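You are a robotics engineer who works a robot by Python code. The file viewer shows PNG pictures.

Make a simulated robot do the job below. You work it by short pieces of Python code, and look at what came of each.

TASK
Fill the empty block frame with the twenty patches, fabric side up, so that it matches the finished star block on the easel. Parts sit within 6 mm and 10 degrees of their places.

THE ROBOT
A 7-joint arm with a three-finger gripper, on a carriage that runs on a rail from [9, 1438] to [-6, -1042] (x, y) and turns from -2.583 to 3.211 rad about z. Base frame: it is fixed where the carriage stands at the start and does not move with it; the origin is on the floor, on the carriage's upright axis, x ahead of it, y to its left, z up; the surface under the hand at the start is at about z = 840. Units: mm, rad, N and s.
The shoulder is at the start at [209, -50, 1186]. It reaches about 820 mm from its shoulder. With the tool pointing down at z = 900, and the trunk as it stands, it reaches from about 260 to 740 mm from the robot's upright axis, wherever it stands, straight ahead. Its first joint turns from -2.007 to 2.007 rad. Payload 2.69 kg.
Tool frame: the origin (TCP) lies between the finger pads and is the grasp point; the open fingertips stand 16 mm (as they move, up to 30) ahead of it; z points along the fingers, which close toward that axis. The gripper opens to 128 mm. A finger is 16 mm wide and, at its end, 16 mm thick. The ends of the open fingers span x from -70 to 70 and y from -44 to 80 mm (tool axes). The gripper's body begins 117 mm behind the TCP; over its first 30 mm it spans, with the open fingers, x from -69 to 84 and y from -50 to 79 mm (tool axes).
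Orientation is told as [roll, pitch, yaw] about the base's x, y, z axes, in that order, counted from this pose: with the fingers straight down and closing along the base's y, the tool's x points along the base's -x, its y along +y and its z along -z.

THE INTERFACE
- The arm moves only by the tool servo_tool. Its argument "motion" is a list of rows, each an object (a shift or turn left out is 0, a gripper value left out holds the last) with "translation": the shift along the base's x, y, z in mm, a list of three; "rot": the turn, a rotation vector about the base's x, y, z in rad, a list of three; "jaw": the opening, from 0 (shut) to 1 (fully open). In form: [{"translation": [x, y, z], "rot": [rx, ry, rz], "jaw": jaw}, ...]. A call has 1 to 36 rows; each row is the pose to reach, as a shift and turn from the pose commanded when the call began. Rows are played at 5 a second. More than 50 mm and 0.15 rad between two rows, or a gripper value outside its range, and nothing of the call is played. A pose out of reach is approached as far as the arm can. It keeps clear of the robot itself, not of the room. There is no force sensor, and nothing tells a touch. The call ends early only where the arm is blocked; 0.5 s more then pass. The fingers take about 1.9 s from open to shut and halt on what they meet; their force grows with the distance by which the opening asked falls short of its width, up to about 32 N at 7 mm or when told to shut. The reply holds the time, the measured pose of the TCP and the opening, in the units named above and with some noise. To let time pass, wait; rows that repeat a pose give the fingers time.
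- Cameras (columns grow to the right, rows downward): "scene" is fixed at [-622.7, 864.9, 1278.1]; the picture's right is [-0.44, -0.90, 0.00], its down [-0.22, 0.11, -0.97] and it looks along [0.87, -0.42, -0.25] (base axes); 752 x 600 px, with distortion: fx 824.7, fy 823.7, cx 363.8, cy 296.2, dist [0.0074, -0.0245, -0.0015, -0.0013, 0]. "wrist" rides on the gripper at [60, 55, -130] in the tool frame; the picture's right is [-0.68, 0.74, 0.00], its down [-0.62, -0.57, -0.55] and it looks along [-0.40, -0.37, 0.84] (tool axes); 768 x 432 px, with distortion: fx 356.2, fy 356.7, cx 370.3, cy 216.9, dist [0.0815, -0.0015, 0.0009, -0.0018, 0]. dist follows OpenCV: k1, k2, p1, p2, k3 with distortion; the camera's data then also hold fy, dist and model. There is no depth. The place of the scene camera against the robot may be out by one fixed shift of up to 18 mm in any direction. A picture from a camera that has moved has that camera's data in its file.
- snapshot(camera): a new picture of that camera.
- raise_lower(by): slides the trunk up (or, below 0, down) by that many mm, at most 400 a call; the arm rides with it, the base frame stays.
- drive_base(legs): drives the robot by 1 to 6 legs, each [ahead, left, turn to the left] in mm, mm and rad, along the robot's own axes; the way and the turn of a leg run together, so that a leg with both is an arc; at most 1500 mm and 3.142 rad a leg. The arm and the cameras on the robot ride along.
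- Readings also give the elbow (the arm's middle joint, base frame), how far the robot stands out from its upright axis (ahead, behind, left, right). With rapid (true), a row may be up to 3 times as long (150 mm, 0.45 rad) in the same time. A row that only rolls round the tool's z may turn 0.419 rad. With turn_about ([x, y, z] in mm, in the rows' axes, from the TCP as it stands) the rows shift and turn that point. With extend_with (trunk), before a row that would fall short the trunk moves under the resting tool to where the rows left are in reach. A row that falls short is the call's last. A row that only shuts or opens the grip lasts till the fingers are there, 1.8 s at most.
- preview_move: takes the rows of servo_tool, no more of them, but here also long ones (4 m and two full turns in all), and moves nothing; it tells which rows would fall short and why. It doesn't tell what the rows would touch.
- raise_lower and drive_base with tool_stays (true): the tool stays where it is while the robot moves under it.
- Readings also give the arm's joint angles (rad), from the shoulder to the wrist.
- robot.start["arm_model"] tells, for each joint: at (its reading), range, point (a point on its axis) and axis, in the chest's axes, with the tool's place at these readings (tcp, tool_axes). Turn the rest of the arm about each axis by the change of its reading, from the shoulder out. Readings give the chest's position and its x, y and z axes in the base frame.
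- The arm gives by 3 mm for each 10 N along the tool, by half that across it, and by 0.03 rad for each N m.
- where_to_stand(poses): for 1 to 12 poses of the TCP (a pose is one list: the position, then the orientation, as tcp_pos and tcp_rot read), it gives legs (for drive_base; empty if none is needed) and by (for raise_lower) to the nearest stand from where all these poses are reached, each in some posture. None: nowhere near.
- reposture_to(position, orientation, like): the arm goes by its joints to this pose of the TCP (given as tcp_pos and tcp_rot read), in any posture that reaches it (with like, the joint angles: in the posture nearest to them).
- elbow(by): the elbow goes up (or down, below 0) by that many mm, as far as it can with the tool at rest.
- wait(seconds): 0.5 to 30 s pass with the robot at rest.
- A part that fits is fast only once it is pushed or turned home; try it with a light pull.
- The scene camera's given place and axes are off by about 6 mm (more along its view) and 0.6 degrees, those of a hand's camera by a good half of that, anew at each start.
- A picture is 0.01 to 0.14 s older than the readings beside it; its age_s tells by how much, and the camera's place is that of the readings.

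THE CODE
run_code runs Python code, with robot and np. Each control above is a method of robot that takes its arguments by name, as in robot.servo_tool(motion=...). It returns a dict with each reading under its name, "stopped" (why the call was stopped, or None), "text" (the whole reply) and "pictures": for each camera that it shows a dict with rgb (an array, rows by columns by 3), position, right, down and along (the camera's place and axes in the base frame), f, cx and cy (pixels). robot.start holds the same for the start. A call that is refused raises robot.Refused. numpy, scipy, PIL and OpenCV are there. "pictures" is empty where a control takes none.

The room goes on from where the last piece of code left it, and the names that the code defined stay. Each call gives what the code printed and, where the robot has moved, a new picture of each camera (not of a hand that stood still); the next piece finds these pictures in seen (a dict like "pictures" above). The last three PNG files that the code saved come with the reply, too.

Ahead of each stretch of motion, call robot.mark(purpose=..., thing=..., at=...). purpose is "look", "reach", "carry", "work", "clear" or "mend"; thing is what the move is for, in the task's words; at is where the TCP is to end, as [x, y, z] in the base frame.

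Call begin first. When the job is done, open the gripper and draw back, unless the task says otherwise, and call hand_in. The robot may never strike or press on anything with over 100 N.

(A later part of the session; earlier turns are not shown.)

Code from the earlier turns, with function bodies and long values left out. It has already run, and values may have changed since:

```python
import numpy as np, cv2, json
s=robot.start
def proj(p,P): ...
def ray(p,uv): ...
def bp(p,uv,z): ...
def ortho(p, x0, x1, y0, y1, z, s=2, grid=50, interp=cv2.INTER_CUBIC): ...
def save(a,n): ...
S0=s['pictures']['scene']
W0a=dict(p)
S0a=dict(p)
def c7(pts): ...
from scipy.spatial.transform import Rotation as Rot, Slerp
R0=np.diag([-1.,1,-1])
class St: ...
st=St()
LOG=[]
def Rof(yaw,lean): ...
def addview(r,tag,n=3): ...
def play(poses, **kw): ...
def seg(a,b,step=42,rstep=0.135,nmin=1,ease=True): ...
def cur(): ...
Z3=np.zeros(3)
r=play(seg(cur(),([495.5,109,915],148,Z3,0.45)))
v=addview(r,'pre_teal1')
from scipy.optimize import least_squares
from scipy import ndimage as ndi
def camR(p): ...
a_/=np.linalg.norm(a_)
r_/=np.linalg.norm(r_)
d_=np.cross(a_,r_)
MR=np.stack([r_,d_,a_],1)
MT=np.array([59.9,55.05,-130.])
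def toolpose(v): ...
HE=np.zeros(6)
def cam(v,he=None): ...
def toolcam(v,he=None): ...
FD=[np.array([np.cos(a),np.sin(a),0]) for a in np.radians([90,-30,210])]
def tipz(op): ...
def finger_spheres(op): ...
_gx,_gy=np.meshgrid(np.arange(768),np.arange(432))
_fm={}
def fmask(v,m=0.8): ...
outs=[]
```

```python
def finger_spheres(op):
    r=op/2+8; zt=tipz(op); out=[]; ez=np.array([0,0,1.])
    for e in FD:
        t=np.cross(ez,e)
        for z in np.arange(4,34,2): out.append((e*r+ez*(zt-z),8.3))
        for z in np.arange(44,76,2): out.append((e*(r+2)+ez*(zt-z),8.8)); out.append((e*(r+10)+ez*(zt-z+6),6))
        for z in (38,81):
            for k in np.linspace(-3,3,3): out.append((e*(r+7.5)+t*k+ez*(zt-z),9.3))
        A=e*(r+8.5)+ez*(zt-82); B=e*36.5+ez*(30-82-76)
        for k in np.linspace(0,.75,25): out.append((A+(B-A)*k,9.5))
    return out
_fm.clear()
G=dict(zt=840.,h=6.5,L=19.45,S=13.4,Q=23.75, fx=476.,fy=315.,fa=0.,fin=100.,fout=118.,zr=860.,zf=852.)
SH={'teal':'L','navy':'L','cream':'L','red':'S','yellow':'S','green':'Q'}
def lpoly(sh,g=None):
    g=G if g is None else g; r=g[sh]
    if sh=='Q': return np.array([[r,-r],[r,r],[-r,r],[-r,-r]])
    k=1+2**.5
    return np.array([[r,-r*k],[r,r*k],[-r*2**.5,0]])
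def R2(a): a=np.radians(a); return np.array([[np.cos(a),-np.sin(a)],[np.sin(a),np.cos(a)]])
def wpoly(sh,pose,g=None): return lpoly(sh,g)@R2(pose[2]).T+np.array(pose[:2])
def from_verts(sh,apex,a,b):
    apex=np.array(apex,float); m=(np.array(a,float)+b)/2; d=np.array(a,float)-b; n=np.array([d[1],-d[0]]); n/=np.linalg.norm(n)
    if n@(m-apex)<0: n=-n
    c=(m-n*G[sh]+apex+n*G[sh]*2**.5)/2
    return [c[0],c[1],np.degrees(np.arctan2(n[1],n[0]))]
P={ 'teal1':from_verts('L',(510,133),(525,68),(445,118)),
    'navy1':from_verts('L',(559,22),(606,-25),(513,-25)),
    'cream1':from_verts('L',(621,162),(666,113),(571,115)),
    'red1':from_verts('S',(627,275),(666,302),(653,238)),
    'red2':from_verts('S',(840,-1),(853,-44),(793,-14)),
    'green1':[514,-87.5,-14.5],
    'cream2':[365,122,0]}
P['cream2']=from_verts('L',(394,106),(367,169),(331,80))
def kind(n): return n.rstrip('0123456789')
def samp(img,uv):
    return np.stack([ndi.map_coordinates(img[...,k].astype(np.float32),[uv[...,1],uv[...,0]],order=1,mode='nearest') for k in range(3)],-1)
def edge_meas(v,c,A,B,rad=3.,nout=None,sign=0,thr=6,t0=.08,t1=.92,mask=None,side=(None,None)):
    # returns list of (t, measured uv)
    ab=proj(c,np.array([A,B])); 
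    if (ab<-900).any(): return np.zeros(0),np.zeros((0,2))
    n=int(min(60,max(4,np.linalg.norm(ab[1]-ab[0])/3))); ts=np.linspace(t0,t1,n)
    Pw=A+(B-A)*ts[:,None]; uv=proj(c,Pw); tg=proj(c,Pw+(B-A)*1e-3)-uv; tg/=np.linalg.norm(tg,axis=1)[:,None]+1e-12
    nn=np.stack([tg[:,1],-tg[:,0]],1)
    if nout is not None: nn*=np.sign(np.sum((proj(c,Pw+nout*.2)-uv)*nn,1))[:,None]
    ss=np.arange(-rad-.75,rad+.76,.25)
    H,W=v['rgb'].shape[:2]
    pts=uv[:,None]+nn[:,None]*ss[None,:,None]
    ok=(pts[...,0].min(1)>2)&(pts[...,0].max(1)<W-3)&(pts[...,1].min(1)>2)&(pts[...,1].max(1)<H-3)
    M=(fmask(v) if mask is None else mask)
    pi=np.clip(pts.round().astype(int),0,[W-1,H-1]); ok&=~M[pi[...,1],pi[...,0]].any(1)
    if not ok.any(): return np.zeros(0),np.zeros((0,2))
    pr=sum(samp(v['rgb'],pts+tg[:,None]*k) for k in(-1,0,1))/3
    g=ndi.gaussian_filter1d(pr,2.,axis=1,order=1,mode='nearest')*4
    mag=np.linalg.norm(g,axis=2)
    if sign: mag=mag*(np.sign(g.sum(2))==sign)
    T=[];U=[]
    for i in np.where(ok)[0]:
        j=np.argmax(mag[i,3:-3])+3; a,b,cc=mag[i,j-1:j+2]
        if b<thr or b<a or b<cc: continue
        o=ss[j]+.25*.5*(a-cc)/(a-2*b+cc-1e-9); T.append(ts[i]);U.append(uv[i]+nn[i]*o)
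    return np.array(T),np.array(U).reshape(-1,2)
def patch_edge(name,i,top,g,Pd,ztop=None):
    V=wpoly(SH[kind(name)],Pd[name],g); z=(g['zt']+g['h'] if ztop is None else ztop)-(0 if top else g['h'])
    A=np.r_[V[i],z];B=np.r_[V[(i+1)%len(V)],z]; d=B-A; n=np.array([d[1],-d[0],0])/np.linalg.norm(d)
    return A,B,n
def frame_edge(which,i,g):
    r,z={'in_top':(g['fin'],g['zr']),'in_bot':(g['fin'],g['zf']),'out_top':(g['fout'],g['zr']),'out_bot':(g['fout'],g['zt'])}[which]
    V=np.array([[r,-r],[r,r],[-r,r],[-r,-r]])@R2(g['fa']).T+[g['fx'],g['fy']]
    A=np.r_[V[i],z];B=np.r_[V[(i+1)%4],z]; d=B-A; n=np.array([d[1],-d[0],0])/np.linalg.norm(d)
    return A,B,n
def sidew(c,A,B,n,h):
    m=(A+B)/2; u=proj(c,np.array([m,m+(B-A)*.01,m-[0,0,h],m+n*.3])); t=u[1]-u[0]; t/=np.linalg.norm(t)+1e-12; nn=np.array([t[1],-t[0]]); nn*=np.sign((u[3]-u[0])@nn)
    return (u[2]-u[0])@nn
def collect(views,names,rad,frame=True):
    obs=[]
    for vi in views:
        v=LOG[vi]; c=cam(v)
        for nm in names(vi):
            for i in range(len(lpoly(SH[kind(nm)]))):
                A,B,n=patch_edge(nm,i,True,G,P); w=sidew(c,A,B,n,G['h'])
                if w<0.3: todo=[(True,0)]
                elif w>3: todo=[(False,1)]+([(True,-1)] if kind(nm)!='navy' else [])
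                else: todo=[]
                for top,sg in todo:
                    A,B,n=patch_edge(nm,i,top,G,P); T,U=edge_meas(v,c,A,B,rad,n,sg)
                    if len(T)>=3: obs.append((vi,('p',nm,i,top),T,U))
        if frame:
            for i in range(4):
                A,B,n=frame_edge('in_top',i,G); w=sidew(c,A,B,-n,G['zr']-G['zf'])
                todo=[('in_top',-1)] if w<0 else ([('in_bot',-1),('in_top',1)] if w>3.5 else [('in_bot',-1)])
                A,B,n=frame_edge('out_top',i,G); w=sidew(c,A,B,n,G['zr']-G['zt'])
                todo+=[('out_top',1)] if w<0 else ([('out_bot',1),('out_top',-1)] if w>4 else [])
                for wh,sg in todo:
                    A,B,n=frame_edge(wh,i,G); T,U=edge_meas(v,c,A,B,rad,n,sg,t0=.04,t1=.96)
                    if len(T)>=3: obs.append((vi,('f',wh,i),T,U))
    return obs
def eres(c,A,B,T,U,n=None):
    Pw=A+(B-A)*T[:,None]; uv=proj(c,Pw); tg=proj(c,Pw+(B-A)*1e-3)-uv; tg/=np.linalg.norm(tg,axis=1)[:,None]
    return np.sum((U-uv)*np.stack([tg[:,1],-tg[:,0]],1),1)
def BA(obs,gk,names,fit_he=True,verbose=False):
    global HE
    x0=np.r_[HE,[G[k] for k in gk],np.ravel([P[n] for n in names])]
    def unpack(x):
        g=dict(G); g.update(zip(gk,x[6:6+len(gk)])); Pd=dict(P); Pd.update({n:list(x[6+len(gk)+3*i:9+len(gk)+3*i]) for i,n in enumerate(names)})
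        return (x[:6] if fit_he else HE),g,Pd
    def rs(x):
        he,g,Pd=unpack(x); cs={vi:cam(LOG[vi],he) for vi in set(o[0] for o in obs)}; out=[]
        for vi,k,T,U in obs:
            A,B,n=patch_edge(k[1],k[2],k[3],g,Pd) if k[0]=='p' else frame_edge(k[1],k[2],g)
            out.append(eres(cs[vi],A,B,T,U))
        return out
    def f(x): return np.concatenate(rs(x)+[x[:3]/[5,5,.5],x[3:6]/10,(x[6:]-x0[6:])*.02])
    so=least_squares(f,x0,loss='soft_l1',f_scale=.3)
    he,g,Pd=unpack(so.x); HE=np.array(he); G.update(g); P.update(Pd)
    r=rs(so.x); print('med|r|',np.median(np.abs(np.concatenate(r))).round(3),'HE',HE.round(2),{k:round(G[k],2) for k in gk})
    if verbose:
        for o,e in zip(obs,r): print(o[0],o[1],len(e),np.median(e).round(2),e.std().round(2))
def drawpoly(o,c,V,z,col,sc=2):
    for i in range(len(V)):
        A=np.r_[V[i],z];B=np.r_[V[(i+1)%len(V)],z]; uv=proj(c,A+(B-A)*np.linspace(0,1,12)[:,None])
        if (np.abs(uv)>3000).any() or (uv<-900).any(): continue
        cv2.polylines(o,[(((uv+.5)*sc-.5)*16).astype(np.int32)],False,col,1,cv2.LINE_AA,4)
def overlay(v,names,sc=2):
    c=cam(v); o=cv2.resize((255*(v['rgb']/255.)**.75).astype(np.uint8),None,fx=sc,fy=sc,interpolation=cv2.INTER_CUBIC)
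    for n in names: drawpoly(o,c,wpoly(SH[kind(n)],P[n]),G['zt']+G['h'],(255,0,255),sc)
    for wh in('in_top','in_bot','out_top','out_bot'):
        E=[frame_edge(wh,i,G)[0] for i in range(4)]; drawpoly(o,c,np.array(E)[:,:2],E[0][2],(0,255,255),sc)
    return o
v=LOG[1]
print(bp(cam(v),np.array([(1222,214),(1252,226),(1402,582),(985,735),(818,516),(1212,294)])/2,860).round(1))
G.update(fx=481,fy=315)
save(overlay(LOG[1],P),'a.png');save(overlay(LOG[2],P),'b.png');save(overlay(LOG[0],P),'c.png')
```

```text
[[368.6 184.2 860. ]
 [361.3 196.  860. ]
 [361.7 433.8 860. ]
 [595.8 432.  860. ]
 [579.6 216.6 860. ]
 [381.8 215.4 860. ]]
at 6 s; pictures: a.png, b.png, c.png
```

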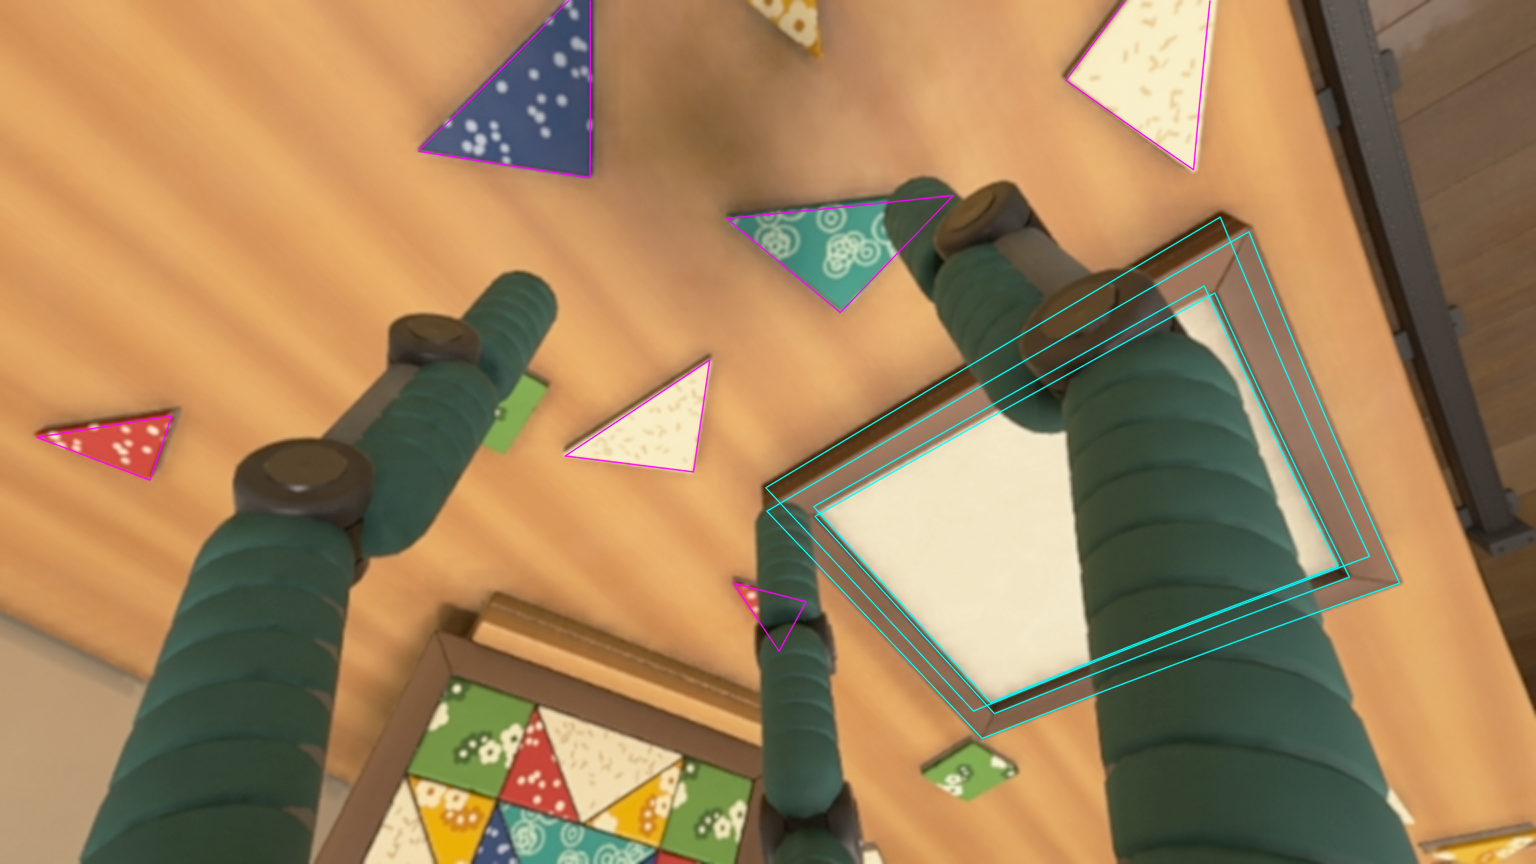

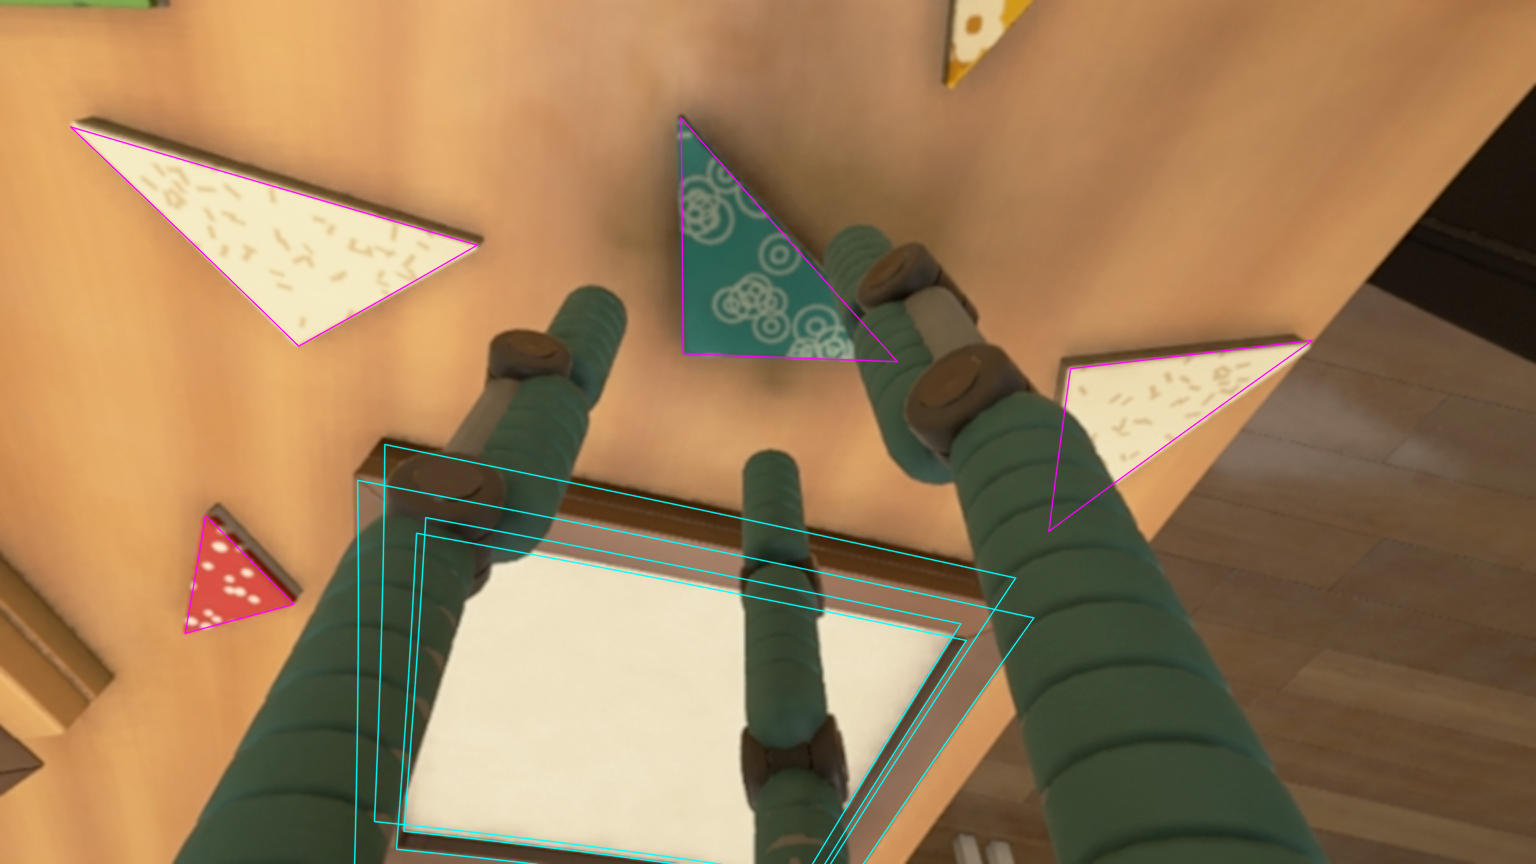

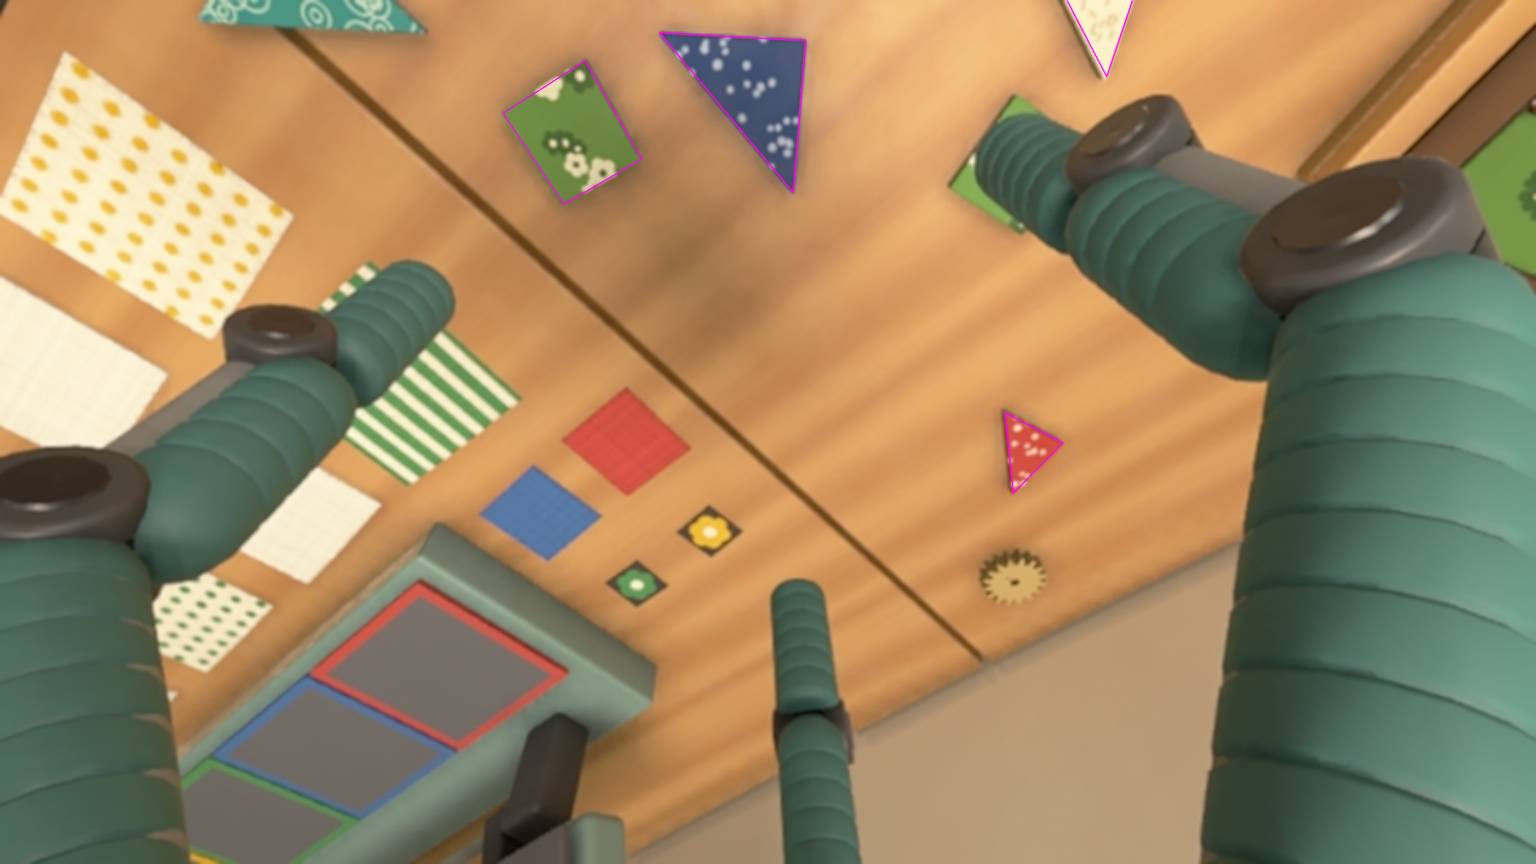

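```python
G.update(fx=480.5,fy=314.3,fin=99.5,fout=118.5)
names=list(P)
gk=['zt','h','L','S','Q','fx','fy','fa','fin','fout','zr','zf']
for rad in (4,2.5,1.5):
    obs=collect([0,1,2],lambda vi:names,rad)
    BA(obs,gk,names,verbose=rad==1.5)
print({k:np.round(p,2) for k,p in P.items()})
save(overlay(LOG[1],P),'a.png');save(overlay(LOG[2],P),'b.png')
```

```text
med|r| 0.086 HE [-0.2   0.16 -0.   -0.08  0.08 -0.08] {'zt': np.float64(836.84), 'h': np.float64(7.19), 'L': np.float64(20.1), 'S': np.float64(13.97), 'Q': np.float64(24.37), 'fx': np.float64(480.79), 'fy': np.float64(316.74), 'fa': np.float64(-0.01), 'fin': np.float64(101.52), 'fout': np.float64(120.51), 'zr': np.float64(857.84), 'zf': np.float64(850.15)}
med|r| 0.088 HE [-0.21  0.05 -0.   -0.39  0.13 -0.48] {'zt': np.float64(836.82), 'h': np.float64(7.17), 'L': np.float64(20.1), 'S': np.float64(13.85), 'Q': np.float64(24.43), 'fx': np.float64(480.71), 'fy': np.float64(316.72), 'fa': np.float64(-0.01), 'fin': np.float64(101.48), 'fout': np.float64(120.51), 'zr': np.float64(857.82), 'zf': np.float64(850.09)}
med|r| 0.089 HE [-0.18  0.08 -0.   -0.28  0.17 -0.66] {'zt': np.float64(836.85), 'h': np.float64(7.17), 'L': np.float64(20.1), 'S': np.float64(13.95), 'Q': np.float64(24.42), 'fx': np.float64(480.67), 'fy': np.float64(316.67), 'fa': np.float64(0.0), 'fin': np.float64(101.44), 'fout': np.float64(120.5), 'zr': np.float64(857.83), 'zf': np.float64(850.14)}
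0 ('p', 'navy1', 0, True) 34 -0.06 0.12
0 ('p', 'navy1', 1, True) 26 -0.12 0.27
0 ('p', 'cream1', 1, True) 14 0.16 0.1
0 ('p', 'red2', 1, True) 12 -0.28 0.64
0 ('p', 'green1', 0, True) 15 -0.02 0.27
0 ('p', 'green1', 2, True) 16 -0.07 0.38
0 ('p', 'green1', 3, True) 18 -0.0 0.13
1 ('p', 'teal1', 1, True) 25 0.11 0.39
1 ('p', 'teal1', 2, True) 12 0.09 0.29
1 ('p', 'navy1', 0, True) 36 -0.01 0.22
1 ('p', 'navy1', 1, True) 29 0.05 0.25
1 ('p', 'cream1', 1, True) 22 -0.08 0.08
1 ('p', 'cream1', 2, True) 19 0.18 0.1
1 ('p', 'red1', 0, True) 3 -0.37 0.06
1 ('p', 'red2', 0, False) 23 -0.06 0.22
1 ('p', 'red2', 0, True) 23 0.2 0.38
1 ('p', 'red2', 1, True) 20 0.16 0.68
1 ('p', 'red2', 2, False) 11 0.13 0.6
1 ('p', 'red2', 2, True) 11 0.16 0.22
1 ('p', 'cream2', 0, True) 31 -0.0 0.1
1 ('p', 'cream2', 1, False) 14 0.27 0.03
1 ('p', 'cream2', 1, True) 15 0.02 0.04
1 ('f', 'in_bot', 0) 44 0.02 0.04
1 ('f', 'out_top', 0) 40 0.02 0.06
1 ('f', 'in_bot', 1) 11 -0.22 0.04
1 ('f', 'in_top', 1) 10 0.05 0.05
1 ('f', 'out_top', 1) 16 0.07 0.09
1 ('f', 'in_bot', 2) 19 0.36 0.08
1 ('f', 'out_top', 2) 60 -0.04 0.08
1 ('f', 'in_top', 3) 29 -0.11 0.04
1 ('f', 'out_bot', 3) 38 0.07 0.05
1 ('f', 'out_top', 3) 34 -0.02 0.04
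2 ('p', 'teal1', 1, True) 40 -0.04 0.24
2 ('p', 'teal1', 2, True) 29 -0.08 0.48
2 ('p', 'cream1', 0, False) 60 -0.19 0.13
2 ('p', 'cream1', 0, True) 60 0.22 0.27
2 ('p', 'cream1', 1, True) 54 -0.02 0.07
2 ('p', 'cream1', 2, True) 35 -0.05 0.08
2 ('p', 'red1', 0, True) 20 -0.08 0.39
2 ('p', 'red1', 1, True) 17 -0.41 0.76
2 ('p', 'red1', 2, False) 20 0.12 0.06
2 ('p', 'red1', 2, True) 21 -0.21 0.15
2 ('p', 'cream2', 0, True) 38 0.01 0.12
2 ('p', 'cream2', 1, False) 39 0.08 0.09
2 ('p', 'cream2', 1, True) 41 -0.16 0.08
2 ('f', 'in_bot', 1) 25 -0.06 0.07
2 ('f', 'in_top', 1) 3 0.32 0.05
2 ('f', 'in_bot', 2) 24 0.06 0.04
2 ('f', 'in_top', 2) 28 -0.12 0.11
2 ('f', 'out_top', 2) 28 0.04 0.05
2 ('f', 'in_top', 3) 34 -0.02 0.07
2 ('f', 'out_bot', 3) 29 -0.04 0.12
2 ('f', 'out_top', 3) 26 0.07 0.15
{'teal1': array([ 494.79,  110.29, -121.19]), 'navy1': array([559.79,  -5.87, -89.95]), 'cream1': array([620.8 , 134.96, -92.01]), 'red1': array([647.36, 274.58, -11.49]), 'red2': array([ 833.12,  -18.37, -117.81]), 'green1': array([513.56, -89.23, -15.38]), 'cream2': array([365.11, 117.94, 156.97])}
at 6 s; pictures: a.png, b.png
```

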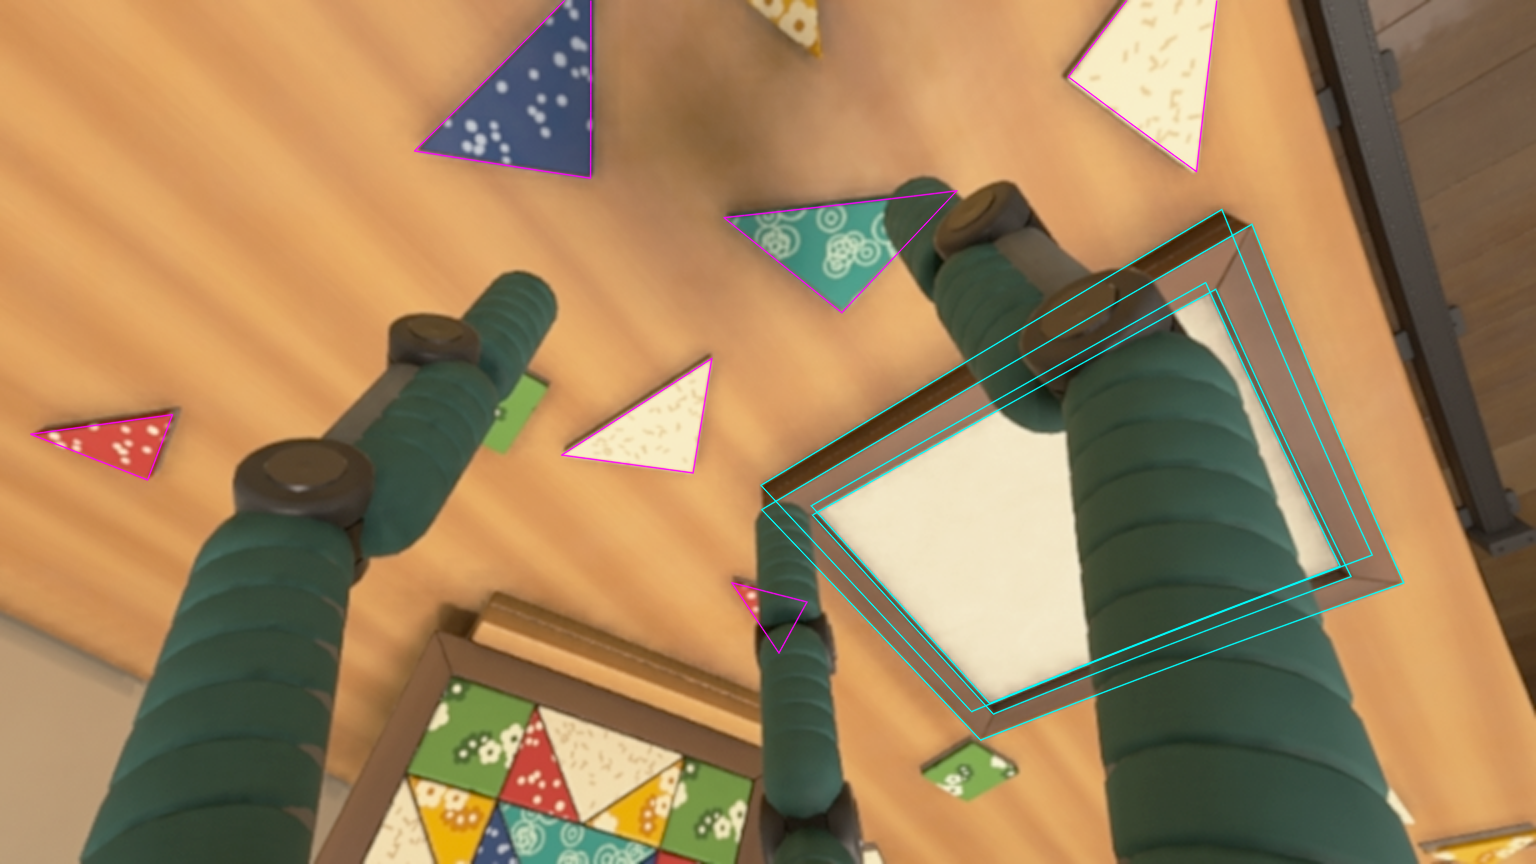

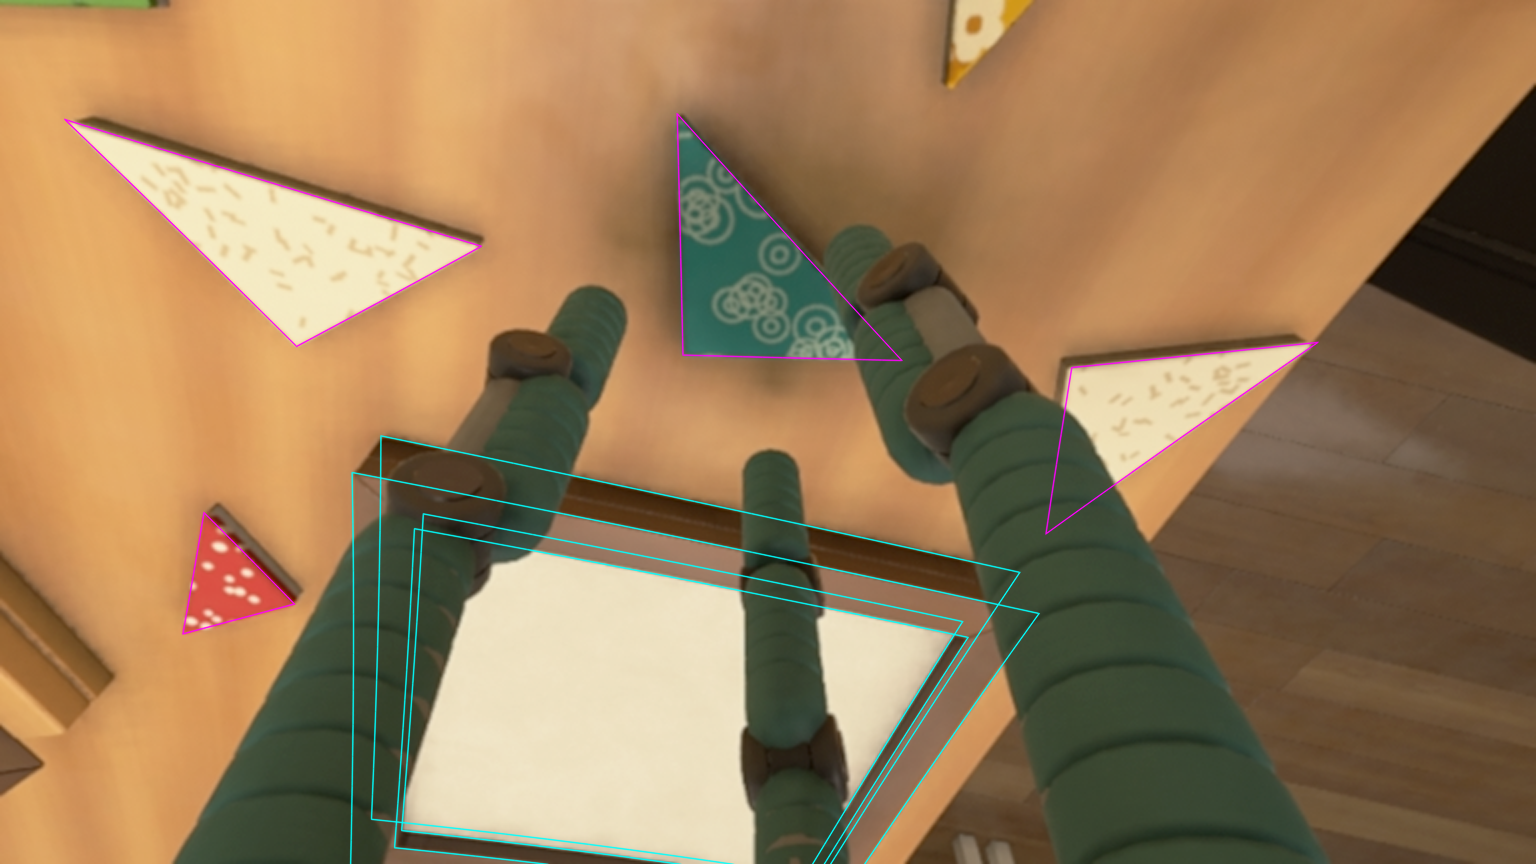

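```python
SC=np.zeros(6)
def scam(v,sc=None):
    sc=SC if sc is None else sc
    c=dict(S0); c['rgb']=v['scene']; Rc=Rot.from_rotvec(sc[3:]*1e-3).as_matrix()@camR(S0)
    c['position']=S0['position']+sc[:3]; c['right'],c['down'],c['along']=Rc.T; return c
# coarse from frame corners
g=G; r_o=g['fout']
C3=np.array([[g['fx']+r_o,g['fy']+r_o,g['zt']],[g['fx']-r_o,g['fy']+r_o,g['zt']],[g['fx']-r_o,g['fy']-r_o,g['zt']],[g['fx']+r_o,g['fy']+r_o,g['zr']],[g['fx']-r_o,g['fy']+r_o,g['zr']],[g['fx']-r_o,g['fy']-r_o,g['zr']],[g['fx']+r_o,g['fy']-r_o,g['zr']]])
C2=c7([(75,303),(492,650),(1500,467),(73,218),(492,555),(1503,378),(965,90)])
so=least_squares(lambda x:np.r_[(proj(scam(LOG[0],x),C3)-C2).ravel(),x[:3]/30,x[3:]/20],SC); SC=so.x; print(SC.round(1),so.fun.round(1))
NOM=np.zeros((600,752),bool)
def scene_obs(v,rad):
    c=scam(v); obs=[]
    for nm in P:
        if nm=='red1': continue
        for i in range(len(lpoly(SH[kind(nm)]))):
            A,B,n=patch_edge(nm,i,True,G,P); w=sidew(c,A,B,n,G['h'])
            todo=[(True,0)] if w<0.3 else ([(False,1)]+([(True,-1)] if kind(nm)=='cream' else []) if w>3 else [])
            for top,sg in todo:
                A,B,n=patch_edge(nm,i,top,G,P); T,U=edge_meas(c,c,A,B,rad,n,sg,mask=NOM,t0=.2,t1=.8)
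                if len(T)>=3: obs.append((A,B,T,U))
    for i in range(4):
        A,B,n=frame_edge('in_top',i,G); w=sidew(c,A,B,-n,G['zr']-G['zf'])
        todo=[('in_top',-1)] if w<0 else [('in_bot',-1)]
        A,B,n=frame_edge('out_top',i,G); w=sidew(c,A,B,n,G['zr']-G['zt'])
        todo+=[('out_top',1)] if w<0 else [('out_bot',1)]
        for wh,sg in todo:
            A,B,n=frame_edge(wh,i,G); T,U=edge_meas(c,c,A,B,rad,n,sg,mask=NOM)
            if len(T)>=3: obs.append((A,B,T,U))
    return obs
for rad in (4,2,1.2):
    ob=scene_obs(LOG[0],rad)
    def f(x):
        c=scam(LOG[0],x); return np.concatenate([eres(c,*o) for o in ob]+[x[:3]/30,x[3:]/20])
    so=least_squares(f,SC,loss='soft_l1',f_scale=.3); SC=so.x; print(SC.round(2),np.median(np.abs(so.fun)))
tiles=[]
for v in LOG:
    c=scam(v); Rt,t=toolpose(v); row=[]
    for e in FD:
        tip=t+Rt@(e*(v['open']/2+8)+[0,0,tipz(v['open'])]); u=proj(c,tip[None])[0]; u0=np.round(u).astype(int)
        o=cv2.resize(v['scene'][u0[1]-14:u0[1]+8,u0[0]-11:u0[0]+11],None,fx=16,fy=16,interpolation=cv2.INTER_CUBIC)
        a=np.linspace(0,2*np.pi,40); ring=tip+np.stack([np.cos(a),np.sin(a),0*a],1)*8
        uv=(proj(c,ring)-(u0-[11,14])+.5)*16-.5; cv2.polylines(o,[uv.astype(np.int32)],True,(255,0,255),1); row.append(o)
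    tiles.append(np.hstack(row))
save(np.vstack(tiles),'a.png')
tiles=[]
for v in LOG:
    c=toolcam(v); row=[]
    for e in FD:
        tip=e*(v['open']/2+8)+[0,0,tipz(v['open'])]; u=proj(c,tip[None])[0]; u0=np.round(u).astype(int)
        o=cv2.resize((255*(v['rgb'][u0[1]-30:u0[1]+34,u0[0]-32:u0[0]+32]/255.)**.6).astype(np.uint8),None,fx=6,fy=6,interpolation=cv2.INTER_CUBIC)
        a=np.linspace(0,2*np.pi,40); ring=tip+np.stack([np.cos(a),np.sin(a),0*a],1)*8
        uv=(proj(c,ring)-(u0-[32,30])+.5)*6-.5; cv2.polylines(o,[uv.astype(np.int32)],True,(255,0,255),1); row.append(o)
    tiles.append(np.hstack(row))
save(np.vstack(tiles),'b.png')
```

```text
[-5.5 15.3  2.3 -0.4 -4.5  5. ] [-0.1 -0.1  0.1  0.3 -0.1  0.1 -0.1  0.   0.  -0.2 -0.  -0.2  0.3 -0.
 -0.2  0.5  0.1 -0.  -0.2  0.2]
[ 2.58 12.12 -3.1  -3.24 -4.77  4.98] 0.14006927980069772
[ 2.75 12.34 -3.11 -3.17 -4.79  4.73] 0.12569290153892942
[ 2.35 12.54 -2.85 -3.02 -4.79  4.68] 0.12164422730927517
at 6 s; pictures: a.png, b.png
```

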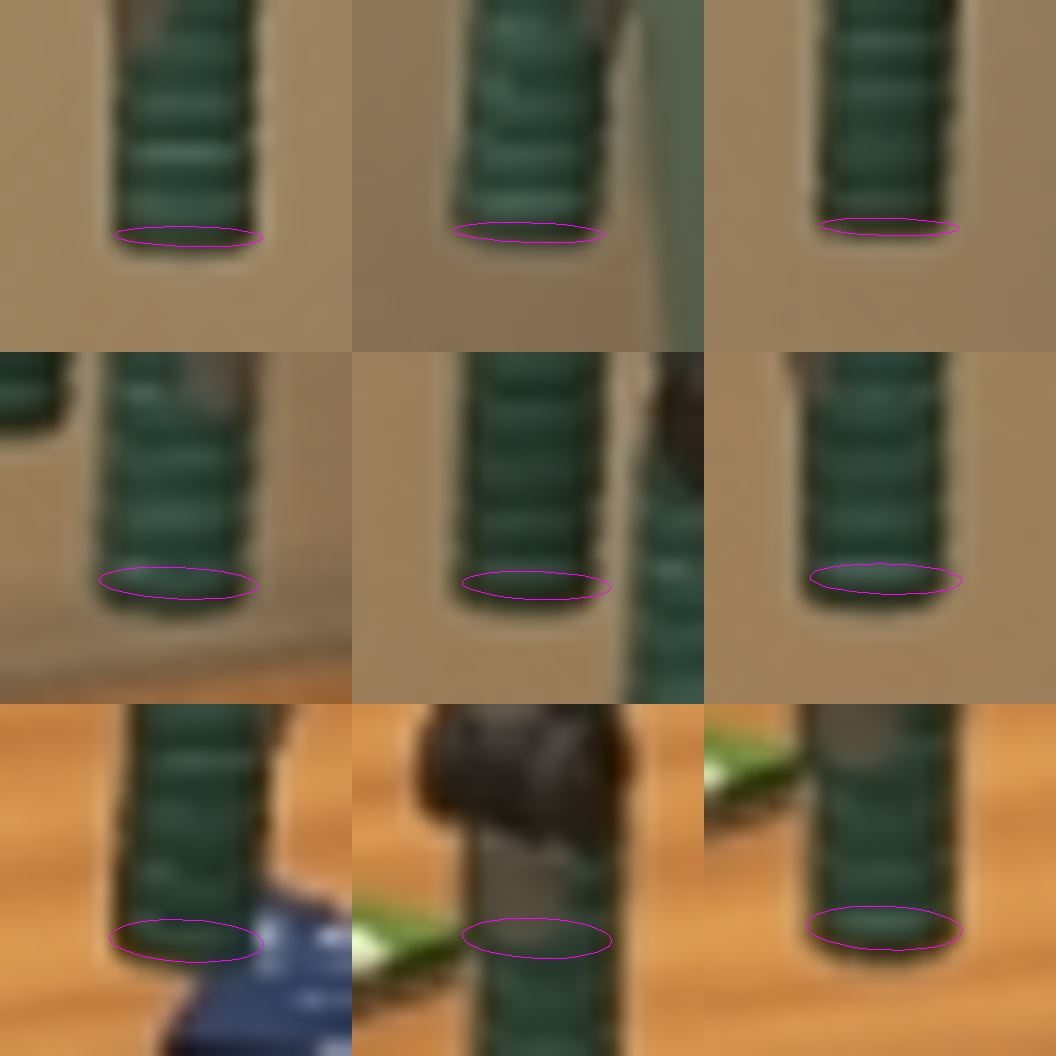

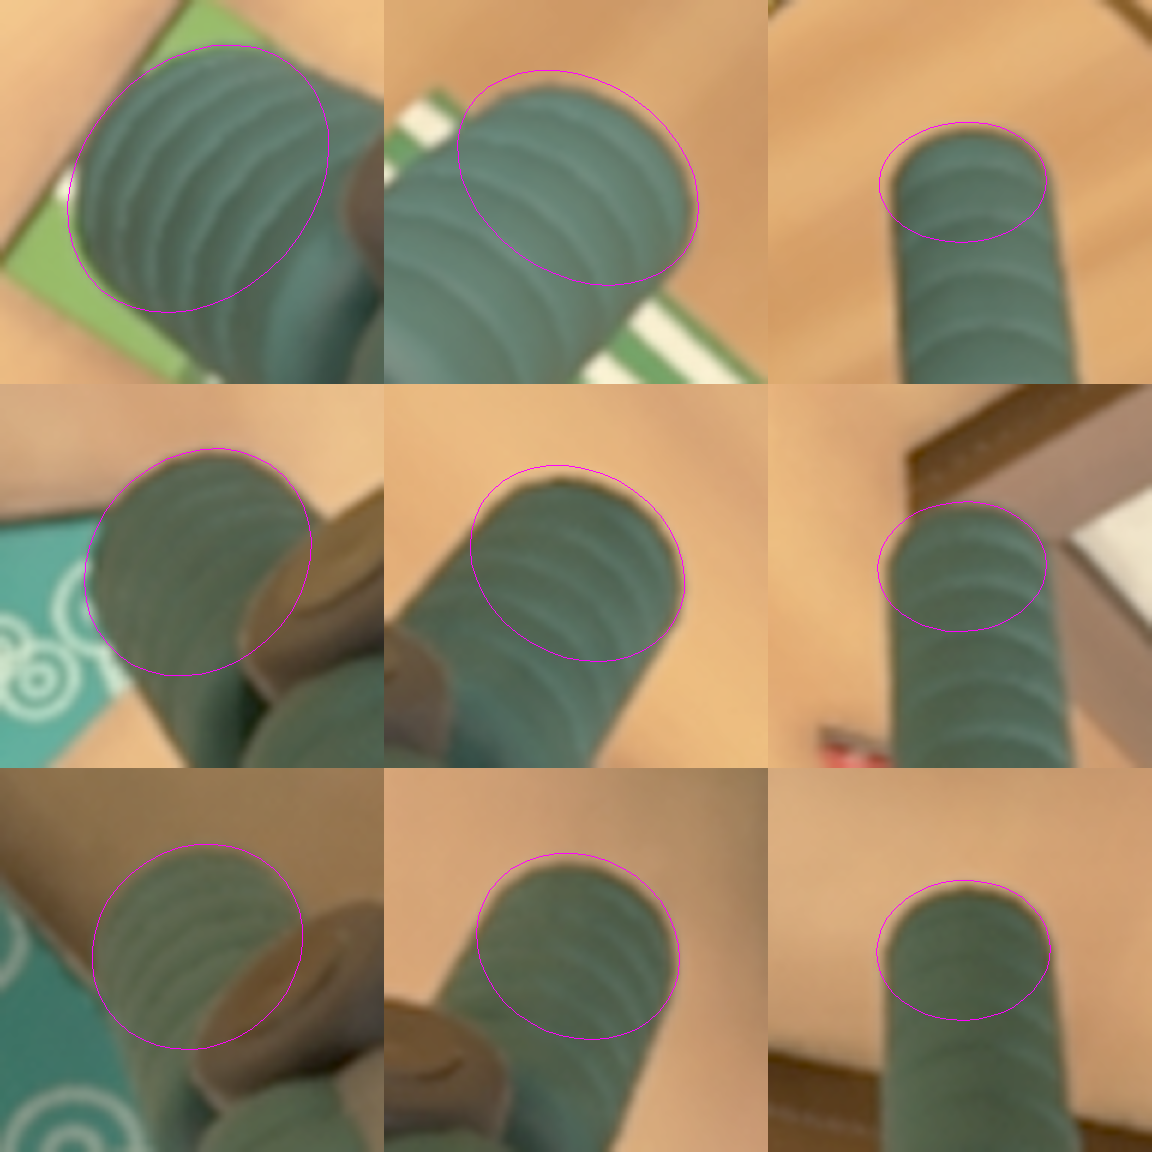

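```python
def sd_ray(c,uv,ctr,rad,f,axis):
    # signed distance (mm) of pixel rays to a rod with end centre ctr, pointing along axis
    d=ray(c,uv); d/=np.linalg.norm(d,axis=1)[:,None]; t0=d@(ctr-c['position'])
    def sd(t):
        X=c['position']+d[:,None]*t[...,None]-ctr; z=X@axis; rr=np.linalg.norm(X-z[...,None]*axis,axis=-1)
        a=rr-(rad-f); b=z+f
        return np.hypot(np.maximum(a,0),np.maximum(b,0))+np.minimum(np.maximum(a,b),0)-f
    t=t0[:,None]+np.linspace(-30,12,85)[None]; S=sd(t); tb=t[np.arange(len(t)),S.argmin(1)]
    return sd(tb[:,None]+np.linspace(-.5,.5,21)[None]).min(1)
def tip_obs(c,ctr,axis,rad_px,img):
    u0=proj(c,(ctr-axis*4)[None])[0]; dn=proj(c,(ctr+axis)[None])[0]-u0; a0=np.arctan2(dn[1],dn[0]); out=[]
    for a in a0+np.radians(np.arange(-100,101,5)):
        dv=np.array([np.cos(a),np.sin(a)]); ss=np.arange(1,36,.25); pts=u0+dv*ss[:,None]
        sdv=sd_ray(c,pts,ctr,7.8,2.,axis); j0=np.argmax(sdv>0)
        pr=samp(img,pts); g=ndi.gaussian_filter1d(pr[:,0],2.,order=1)*4
        k=int(rad_px*4); lo=max(1,j0-k); j=lo+np.argmax(g[lo:j0+k+1])
        if g[j]<15 or j==lo or j>=j0+k or j>=len(ss)-1: continue
        o=.25*.5*(g[j-1]-g[j+1])/(g[j-1]-2*g[j]+g[j+1]); out.append(u0+dv*(ss[j]+o))
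    return np.array(out).reshape(-1,2)
ez=np.array([0,0,1.]); TO=[]
for vi,v in enumerate(LOG):
    Rt,t=toolpose(v); op=v['cmd'][3]*128
    for k,e in enumerate(FD):
        ctr=e*(op/2+8)+ez*(tipz(op)+2)
        U=tip_obs(toolcam(v),ctr,ez,3,v['rgb']); TO.append((vi,k,'w',U))
        if (vi,k)!=(2,1): U=tip_obs(scam(v),t+Rt@ctr,Rt@ez,1.5,v['scene']); TO.append((vi,k,'s',U))
ob=scene_obs(LOG[0],1.2)
def ft(x,parts=False):
    dz=x[:3]; dr=x[3:6]; rad,f,dx,dy,ya=x[6:11]; sc=x[11:]; out=[]
    for vi,k,cn,U in TO:
        v=LOG[vi]; op=v['cmd'][3]*128; e=np.r_[R2(ya)@FD[k][:2],0]; ctr=e*(op/2+8+dr[vi])+ez*(tipz(op)+dz[vi])+[dx,dy,0]
        if len(U)==0: out.append(np.zeros(0)); continue
        if cn=='w': out.append(sd_ray(toolcam(v),U,ctr,rad,f,ez)/.45)
        else:
            Rt,t=toolpose(v); out.append(sd_ray(scam(v,sc),U,t+Rt@ctr,rad,f,Rt@ez)/1.7*.6)
    if parts: return out
    c=scam(LOG[0],sc)
    return np.concatenate(out+[eres(c,*o) for o in ob])
so=least_squares(ft,np.r_[2,2,2,0,0,0,7.8,2,0,0,0,SC],loss='soft_l1',f_scale=.3,diff_step=None,x_scale=1.)
print(so.x.round(2)); SC=so.x[11:]
for o,e in zip(TO,ft(so.x,True)): print(o[:3],len(e),np.round(np.median(e),2),e.std().round(2))
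```

```text
[ 1.07  1.54  1.17  0.53  0.17  0.07  7.83  0.74 -0.59 -0.34 -0.41  1.66
 12.96 -1.77 -2.35 -4.51  4.39]
(0, 0, 'w') 37 0.18 0.71
(0, 0, 's') 41 -0.03 0.07
(0, 1, 'w') 40 0.11 0.12
(0, 1, 's') 41 -0.15 0.16
(0, 2, 'w') 41 -0.04 0.13
(0, 2, 's') 41 -0.12 0.05
(1, 0, 'w') 34 -0.05 0.61
(1, 0, 's') 41 0.08 0.16
(1, 1, 'w') 41 -0.06 0.14
(1, 1, 's') 41 0.04 0.1
(1, 2, 'w') 37 -0.09 0.85
(1, 2, 's') 41 0.08 0.11
(2, 0, 'w') 19 -0.04 0.14
(2, 0, 's') 34 -0.06 0.1
(2, 1, 'w') 41 -0.01 0.12
(2, 2, 'w') 41 -0.02 0.15
(2, 2, 's') 41 0.04 0.09
at 6 s; pictures: none, as the robot has not moved
```

```python
GC=np.array([-0.6,-0.35,0.])   # grasp axis in my tool frame
DZ=1.3
_tipz0=tipz
def tip(op): return _tipz0(op)+DZ
def actual(v=None):
    # fingertip-plane centre, yaw, lean (rotvec) from the camera's pose
    if v is None: v=robot.snapshot(camera='wrist')['pictures']['wrist']
    Rt,t=toolpose(v); Rr=Rot.from_matrix(Rt@R0.T)
    y=np.degrees(Rr.as_euler('zyx')[0]); y+=360*np.round((st.yaw-y)/360)
    lean=(Rr*Rot.from_rotvec([0,0,-np.radians(y)])).as_rotvec()
    return t+Rt@(GC+[0,0,31.3]),y,lean
def cmd_for(tp,yaw,jaw,lean=Z3,fb=1.,fbl=.7):
    # command that puts the nominal tip-plane centre (31.3 ahead) at tp, using the present error
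    a,y,l=actual(); Rc=Rof(st.yaw,st.lean).as_matrix()@R0
    err=a-(st.pos+Rc@(GC+[0,0,31.3])); ey=y-st.yaw; el=l-st.lean
    yc=yaw-fb*ey; lc=np.array(lean)-fbl*el; Rn=Rof(yc,lc).as_matrix()@R0
    return (np.array(tp,float)-fb*err-Rn@(GC+[0,0,31.3]),yc,lc,jaw)
def show_act(tgt=None):
    a,y,l=actual(); print('act',a.round(2),round(y,2),np.degrees(l).round(2), '' if tgt is None else ('err',(a-tgt[0]).round(2),round(y-tgt[1],2))); return a,y,l
def grip_pose(nm,yaw_near,pose=None):
    x,y,a=P[nm] if pose is None else pose; sh=SH[kind(nm)]; n=np.array([np.cos(np.radians(a)),np.sin(np.radians(a))])
    r=1.0204*(G[sh]+8); c=np.array([x,y])-n*(r-G[sh]-8)
    yaw=a-90; yaw+=120*np.round((yaw_near-yaw)/120)
    return c,yaw,2*(r-8)
c,yaw,w=grip_pose('teal1',148); print(c,yaw,w)
ZG=G['zt']+3.4
tgt=(np.r_[c,ZG],yaw)
b=cmd_for(*tgt,jaw=(w+10)/128)
r=play(seg(cur(),b,step=16))
show_act(tgt)
v=addview(r,'at_teal1')
```

```text
[495.08433552 110.77878275] 148.80763098982823 41.34937455026179
t 7.0 tcp [494.7, 109.6, 873.0] rot [  0.17  -0.23 148.91] open 52.0 | cmd [493.4 109.2 872.4] 148.87 q [0.391, -0.92, 0.855, 2.018, -0.075, 0.314, -2.152] chest [-0.0, -0.4, 1205.6]
act [494.29 111.99 842.03] 148.9 [0.07 0.08 0.  ] ('err', array([-0.79,  1.21,  1.78]), np.float64(0.09))
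at 7 s; pictures: scene, wrist
```

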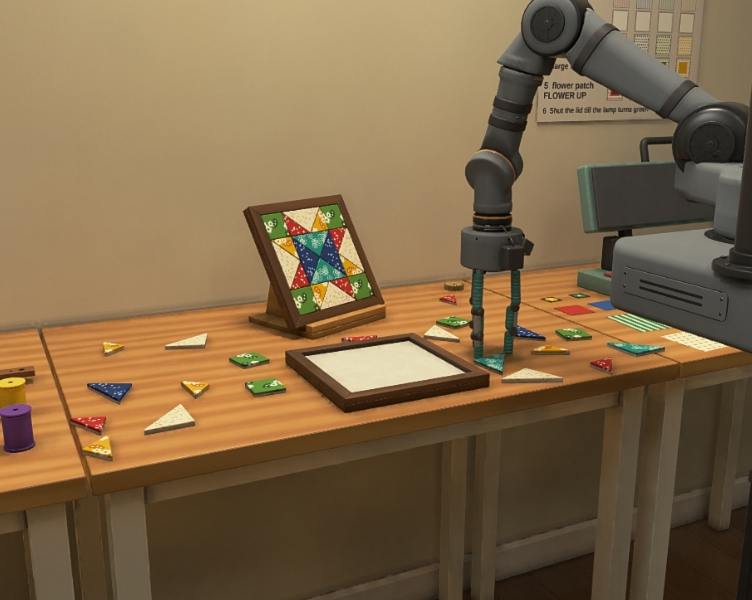

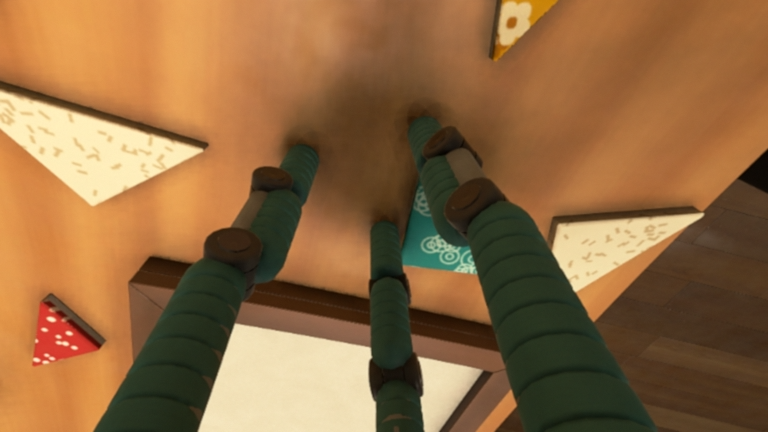

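```python
v=LOG[-1]
save(overlay(v,P),'a.png')
save(ortho(cam(v),400,560,40,220,844,6,grid=10),'b.png')
A=cv2.resize(LOG[-2]['scene'][300:390,450:550],None,fx=8,fy=8,interpolation=cv2.INTER_CUBIC);B=cv2.resize(v['scene'][300:390,450:550],None,fx=8,fy=8,interpolation=cv2.INTER_CUBIC)
save(np.hstack([A,B]),'c.png')
print(r['text'])
```

```text
t: 7.0
tcp_pos: [494.7, 109.6, 873.0]
tcp_rot: [0.003, -0.004, 2.599]
opening: 52.0
joint angles: [0.391, -0.92, 0.855, 2.018, -0.075, 0.314, -2.152]
elbow: [414.2, 60.9, 1367.6]
joints allow a turn about the tool's z of: [5.236, -0.873]
trunk travel left (down, up): [-823.0, 167.0]
robot x, y, heading: [2.1, 0.9, 0.0]
stands out: [563.0, 218.0, 1649.0, 1253.0]
chest position: [-0.0, -0.4, 1205.6]
chest axes: [[1.0, 0.0, 0.0], [0.0, 1.0, 0.0], [0.0, 0.0, 1.0]]
at 7 s; pictures: a.png, b.png, c.png
```

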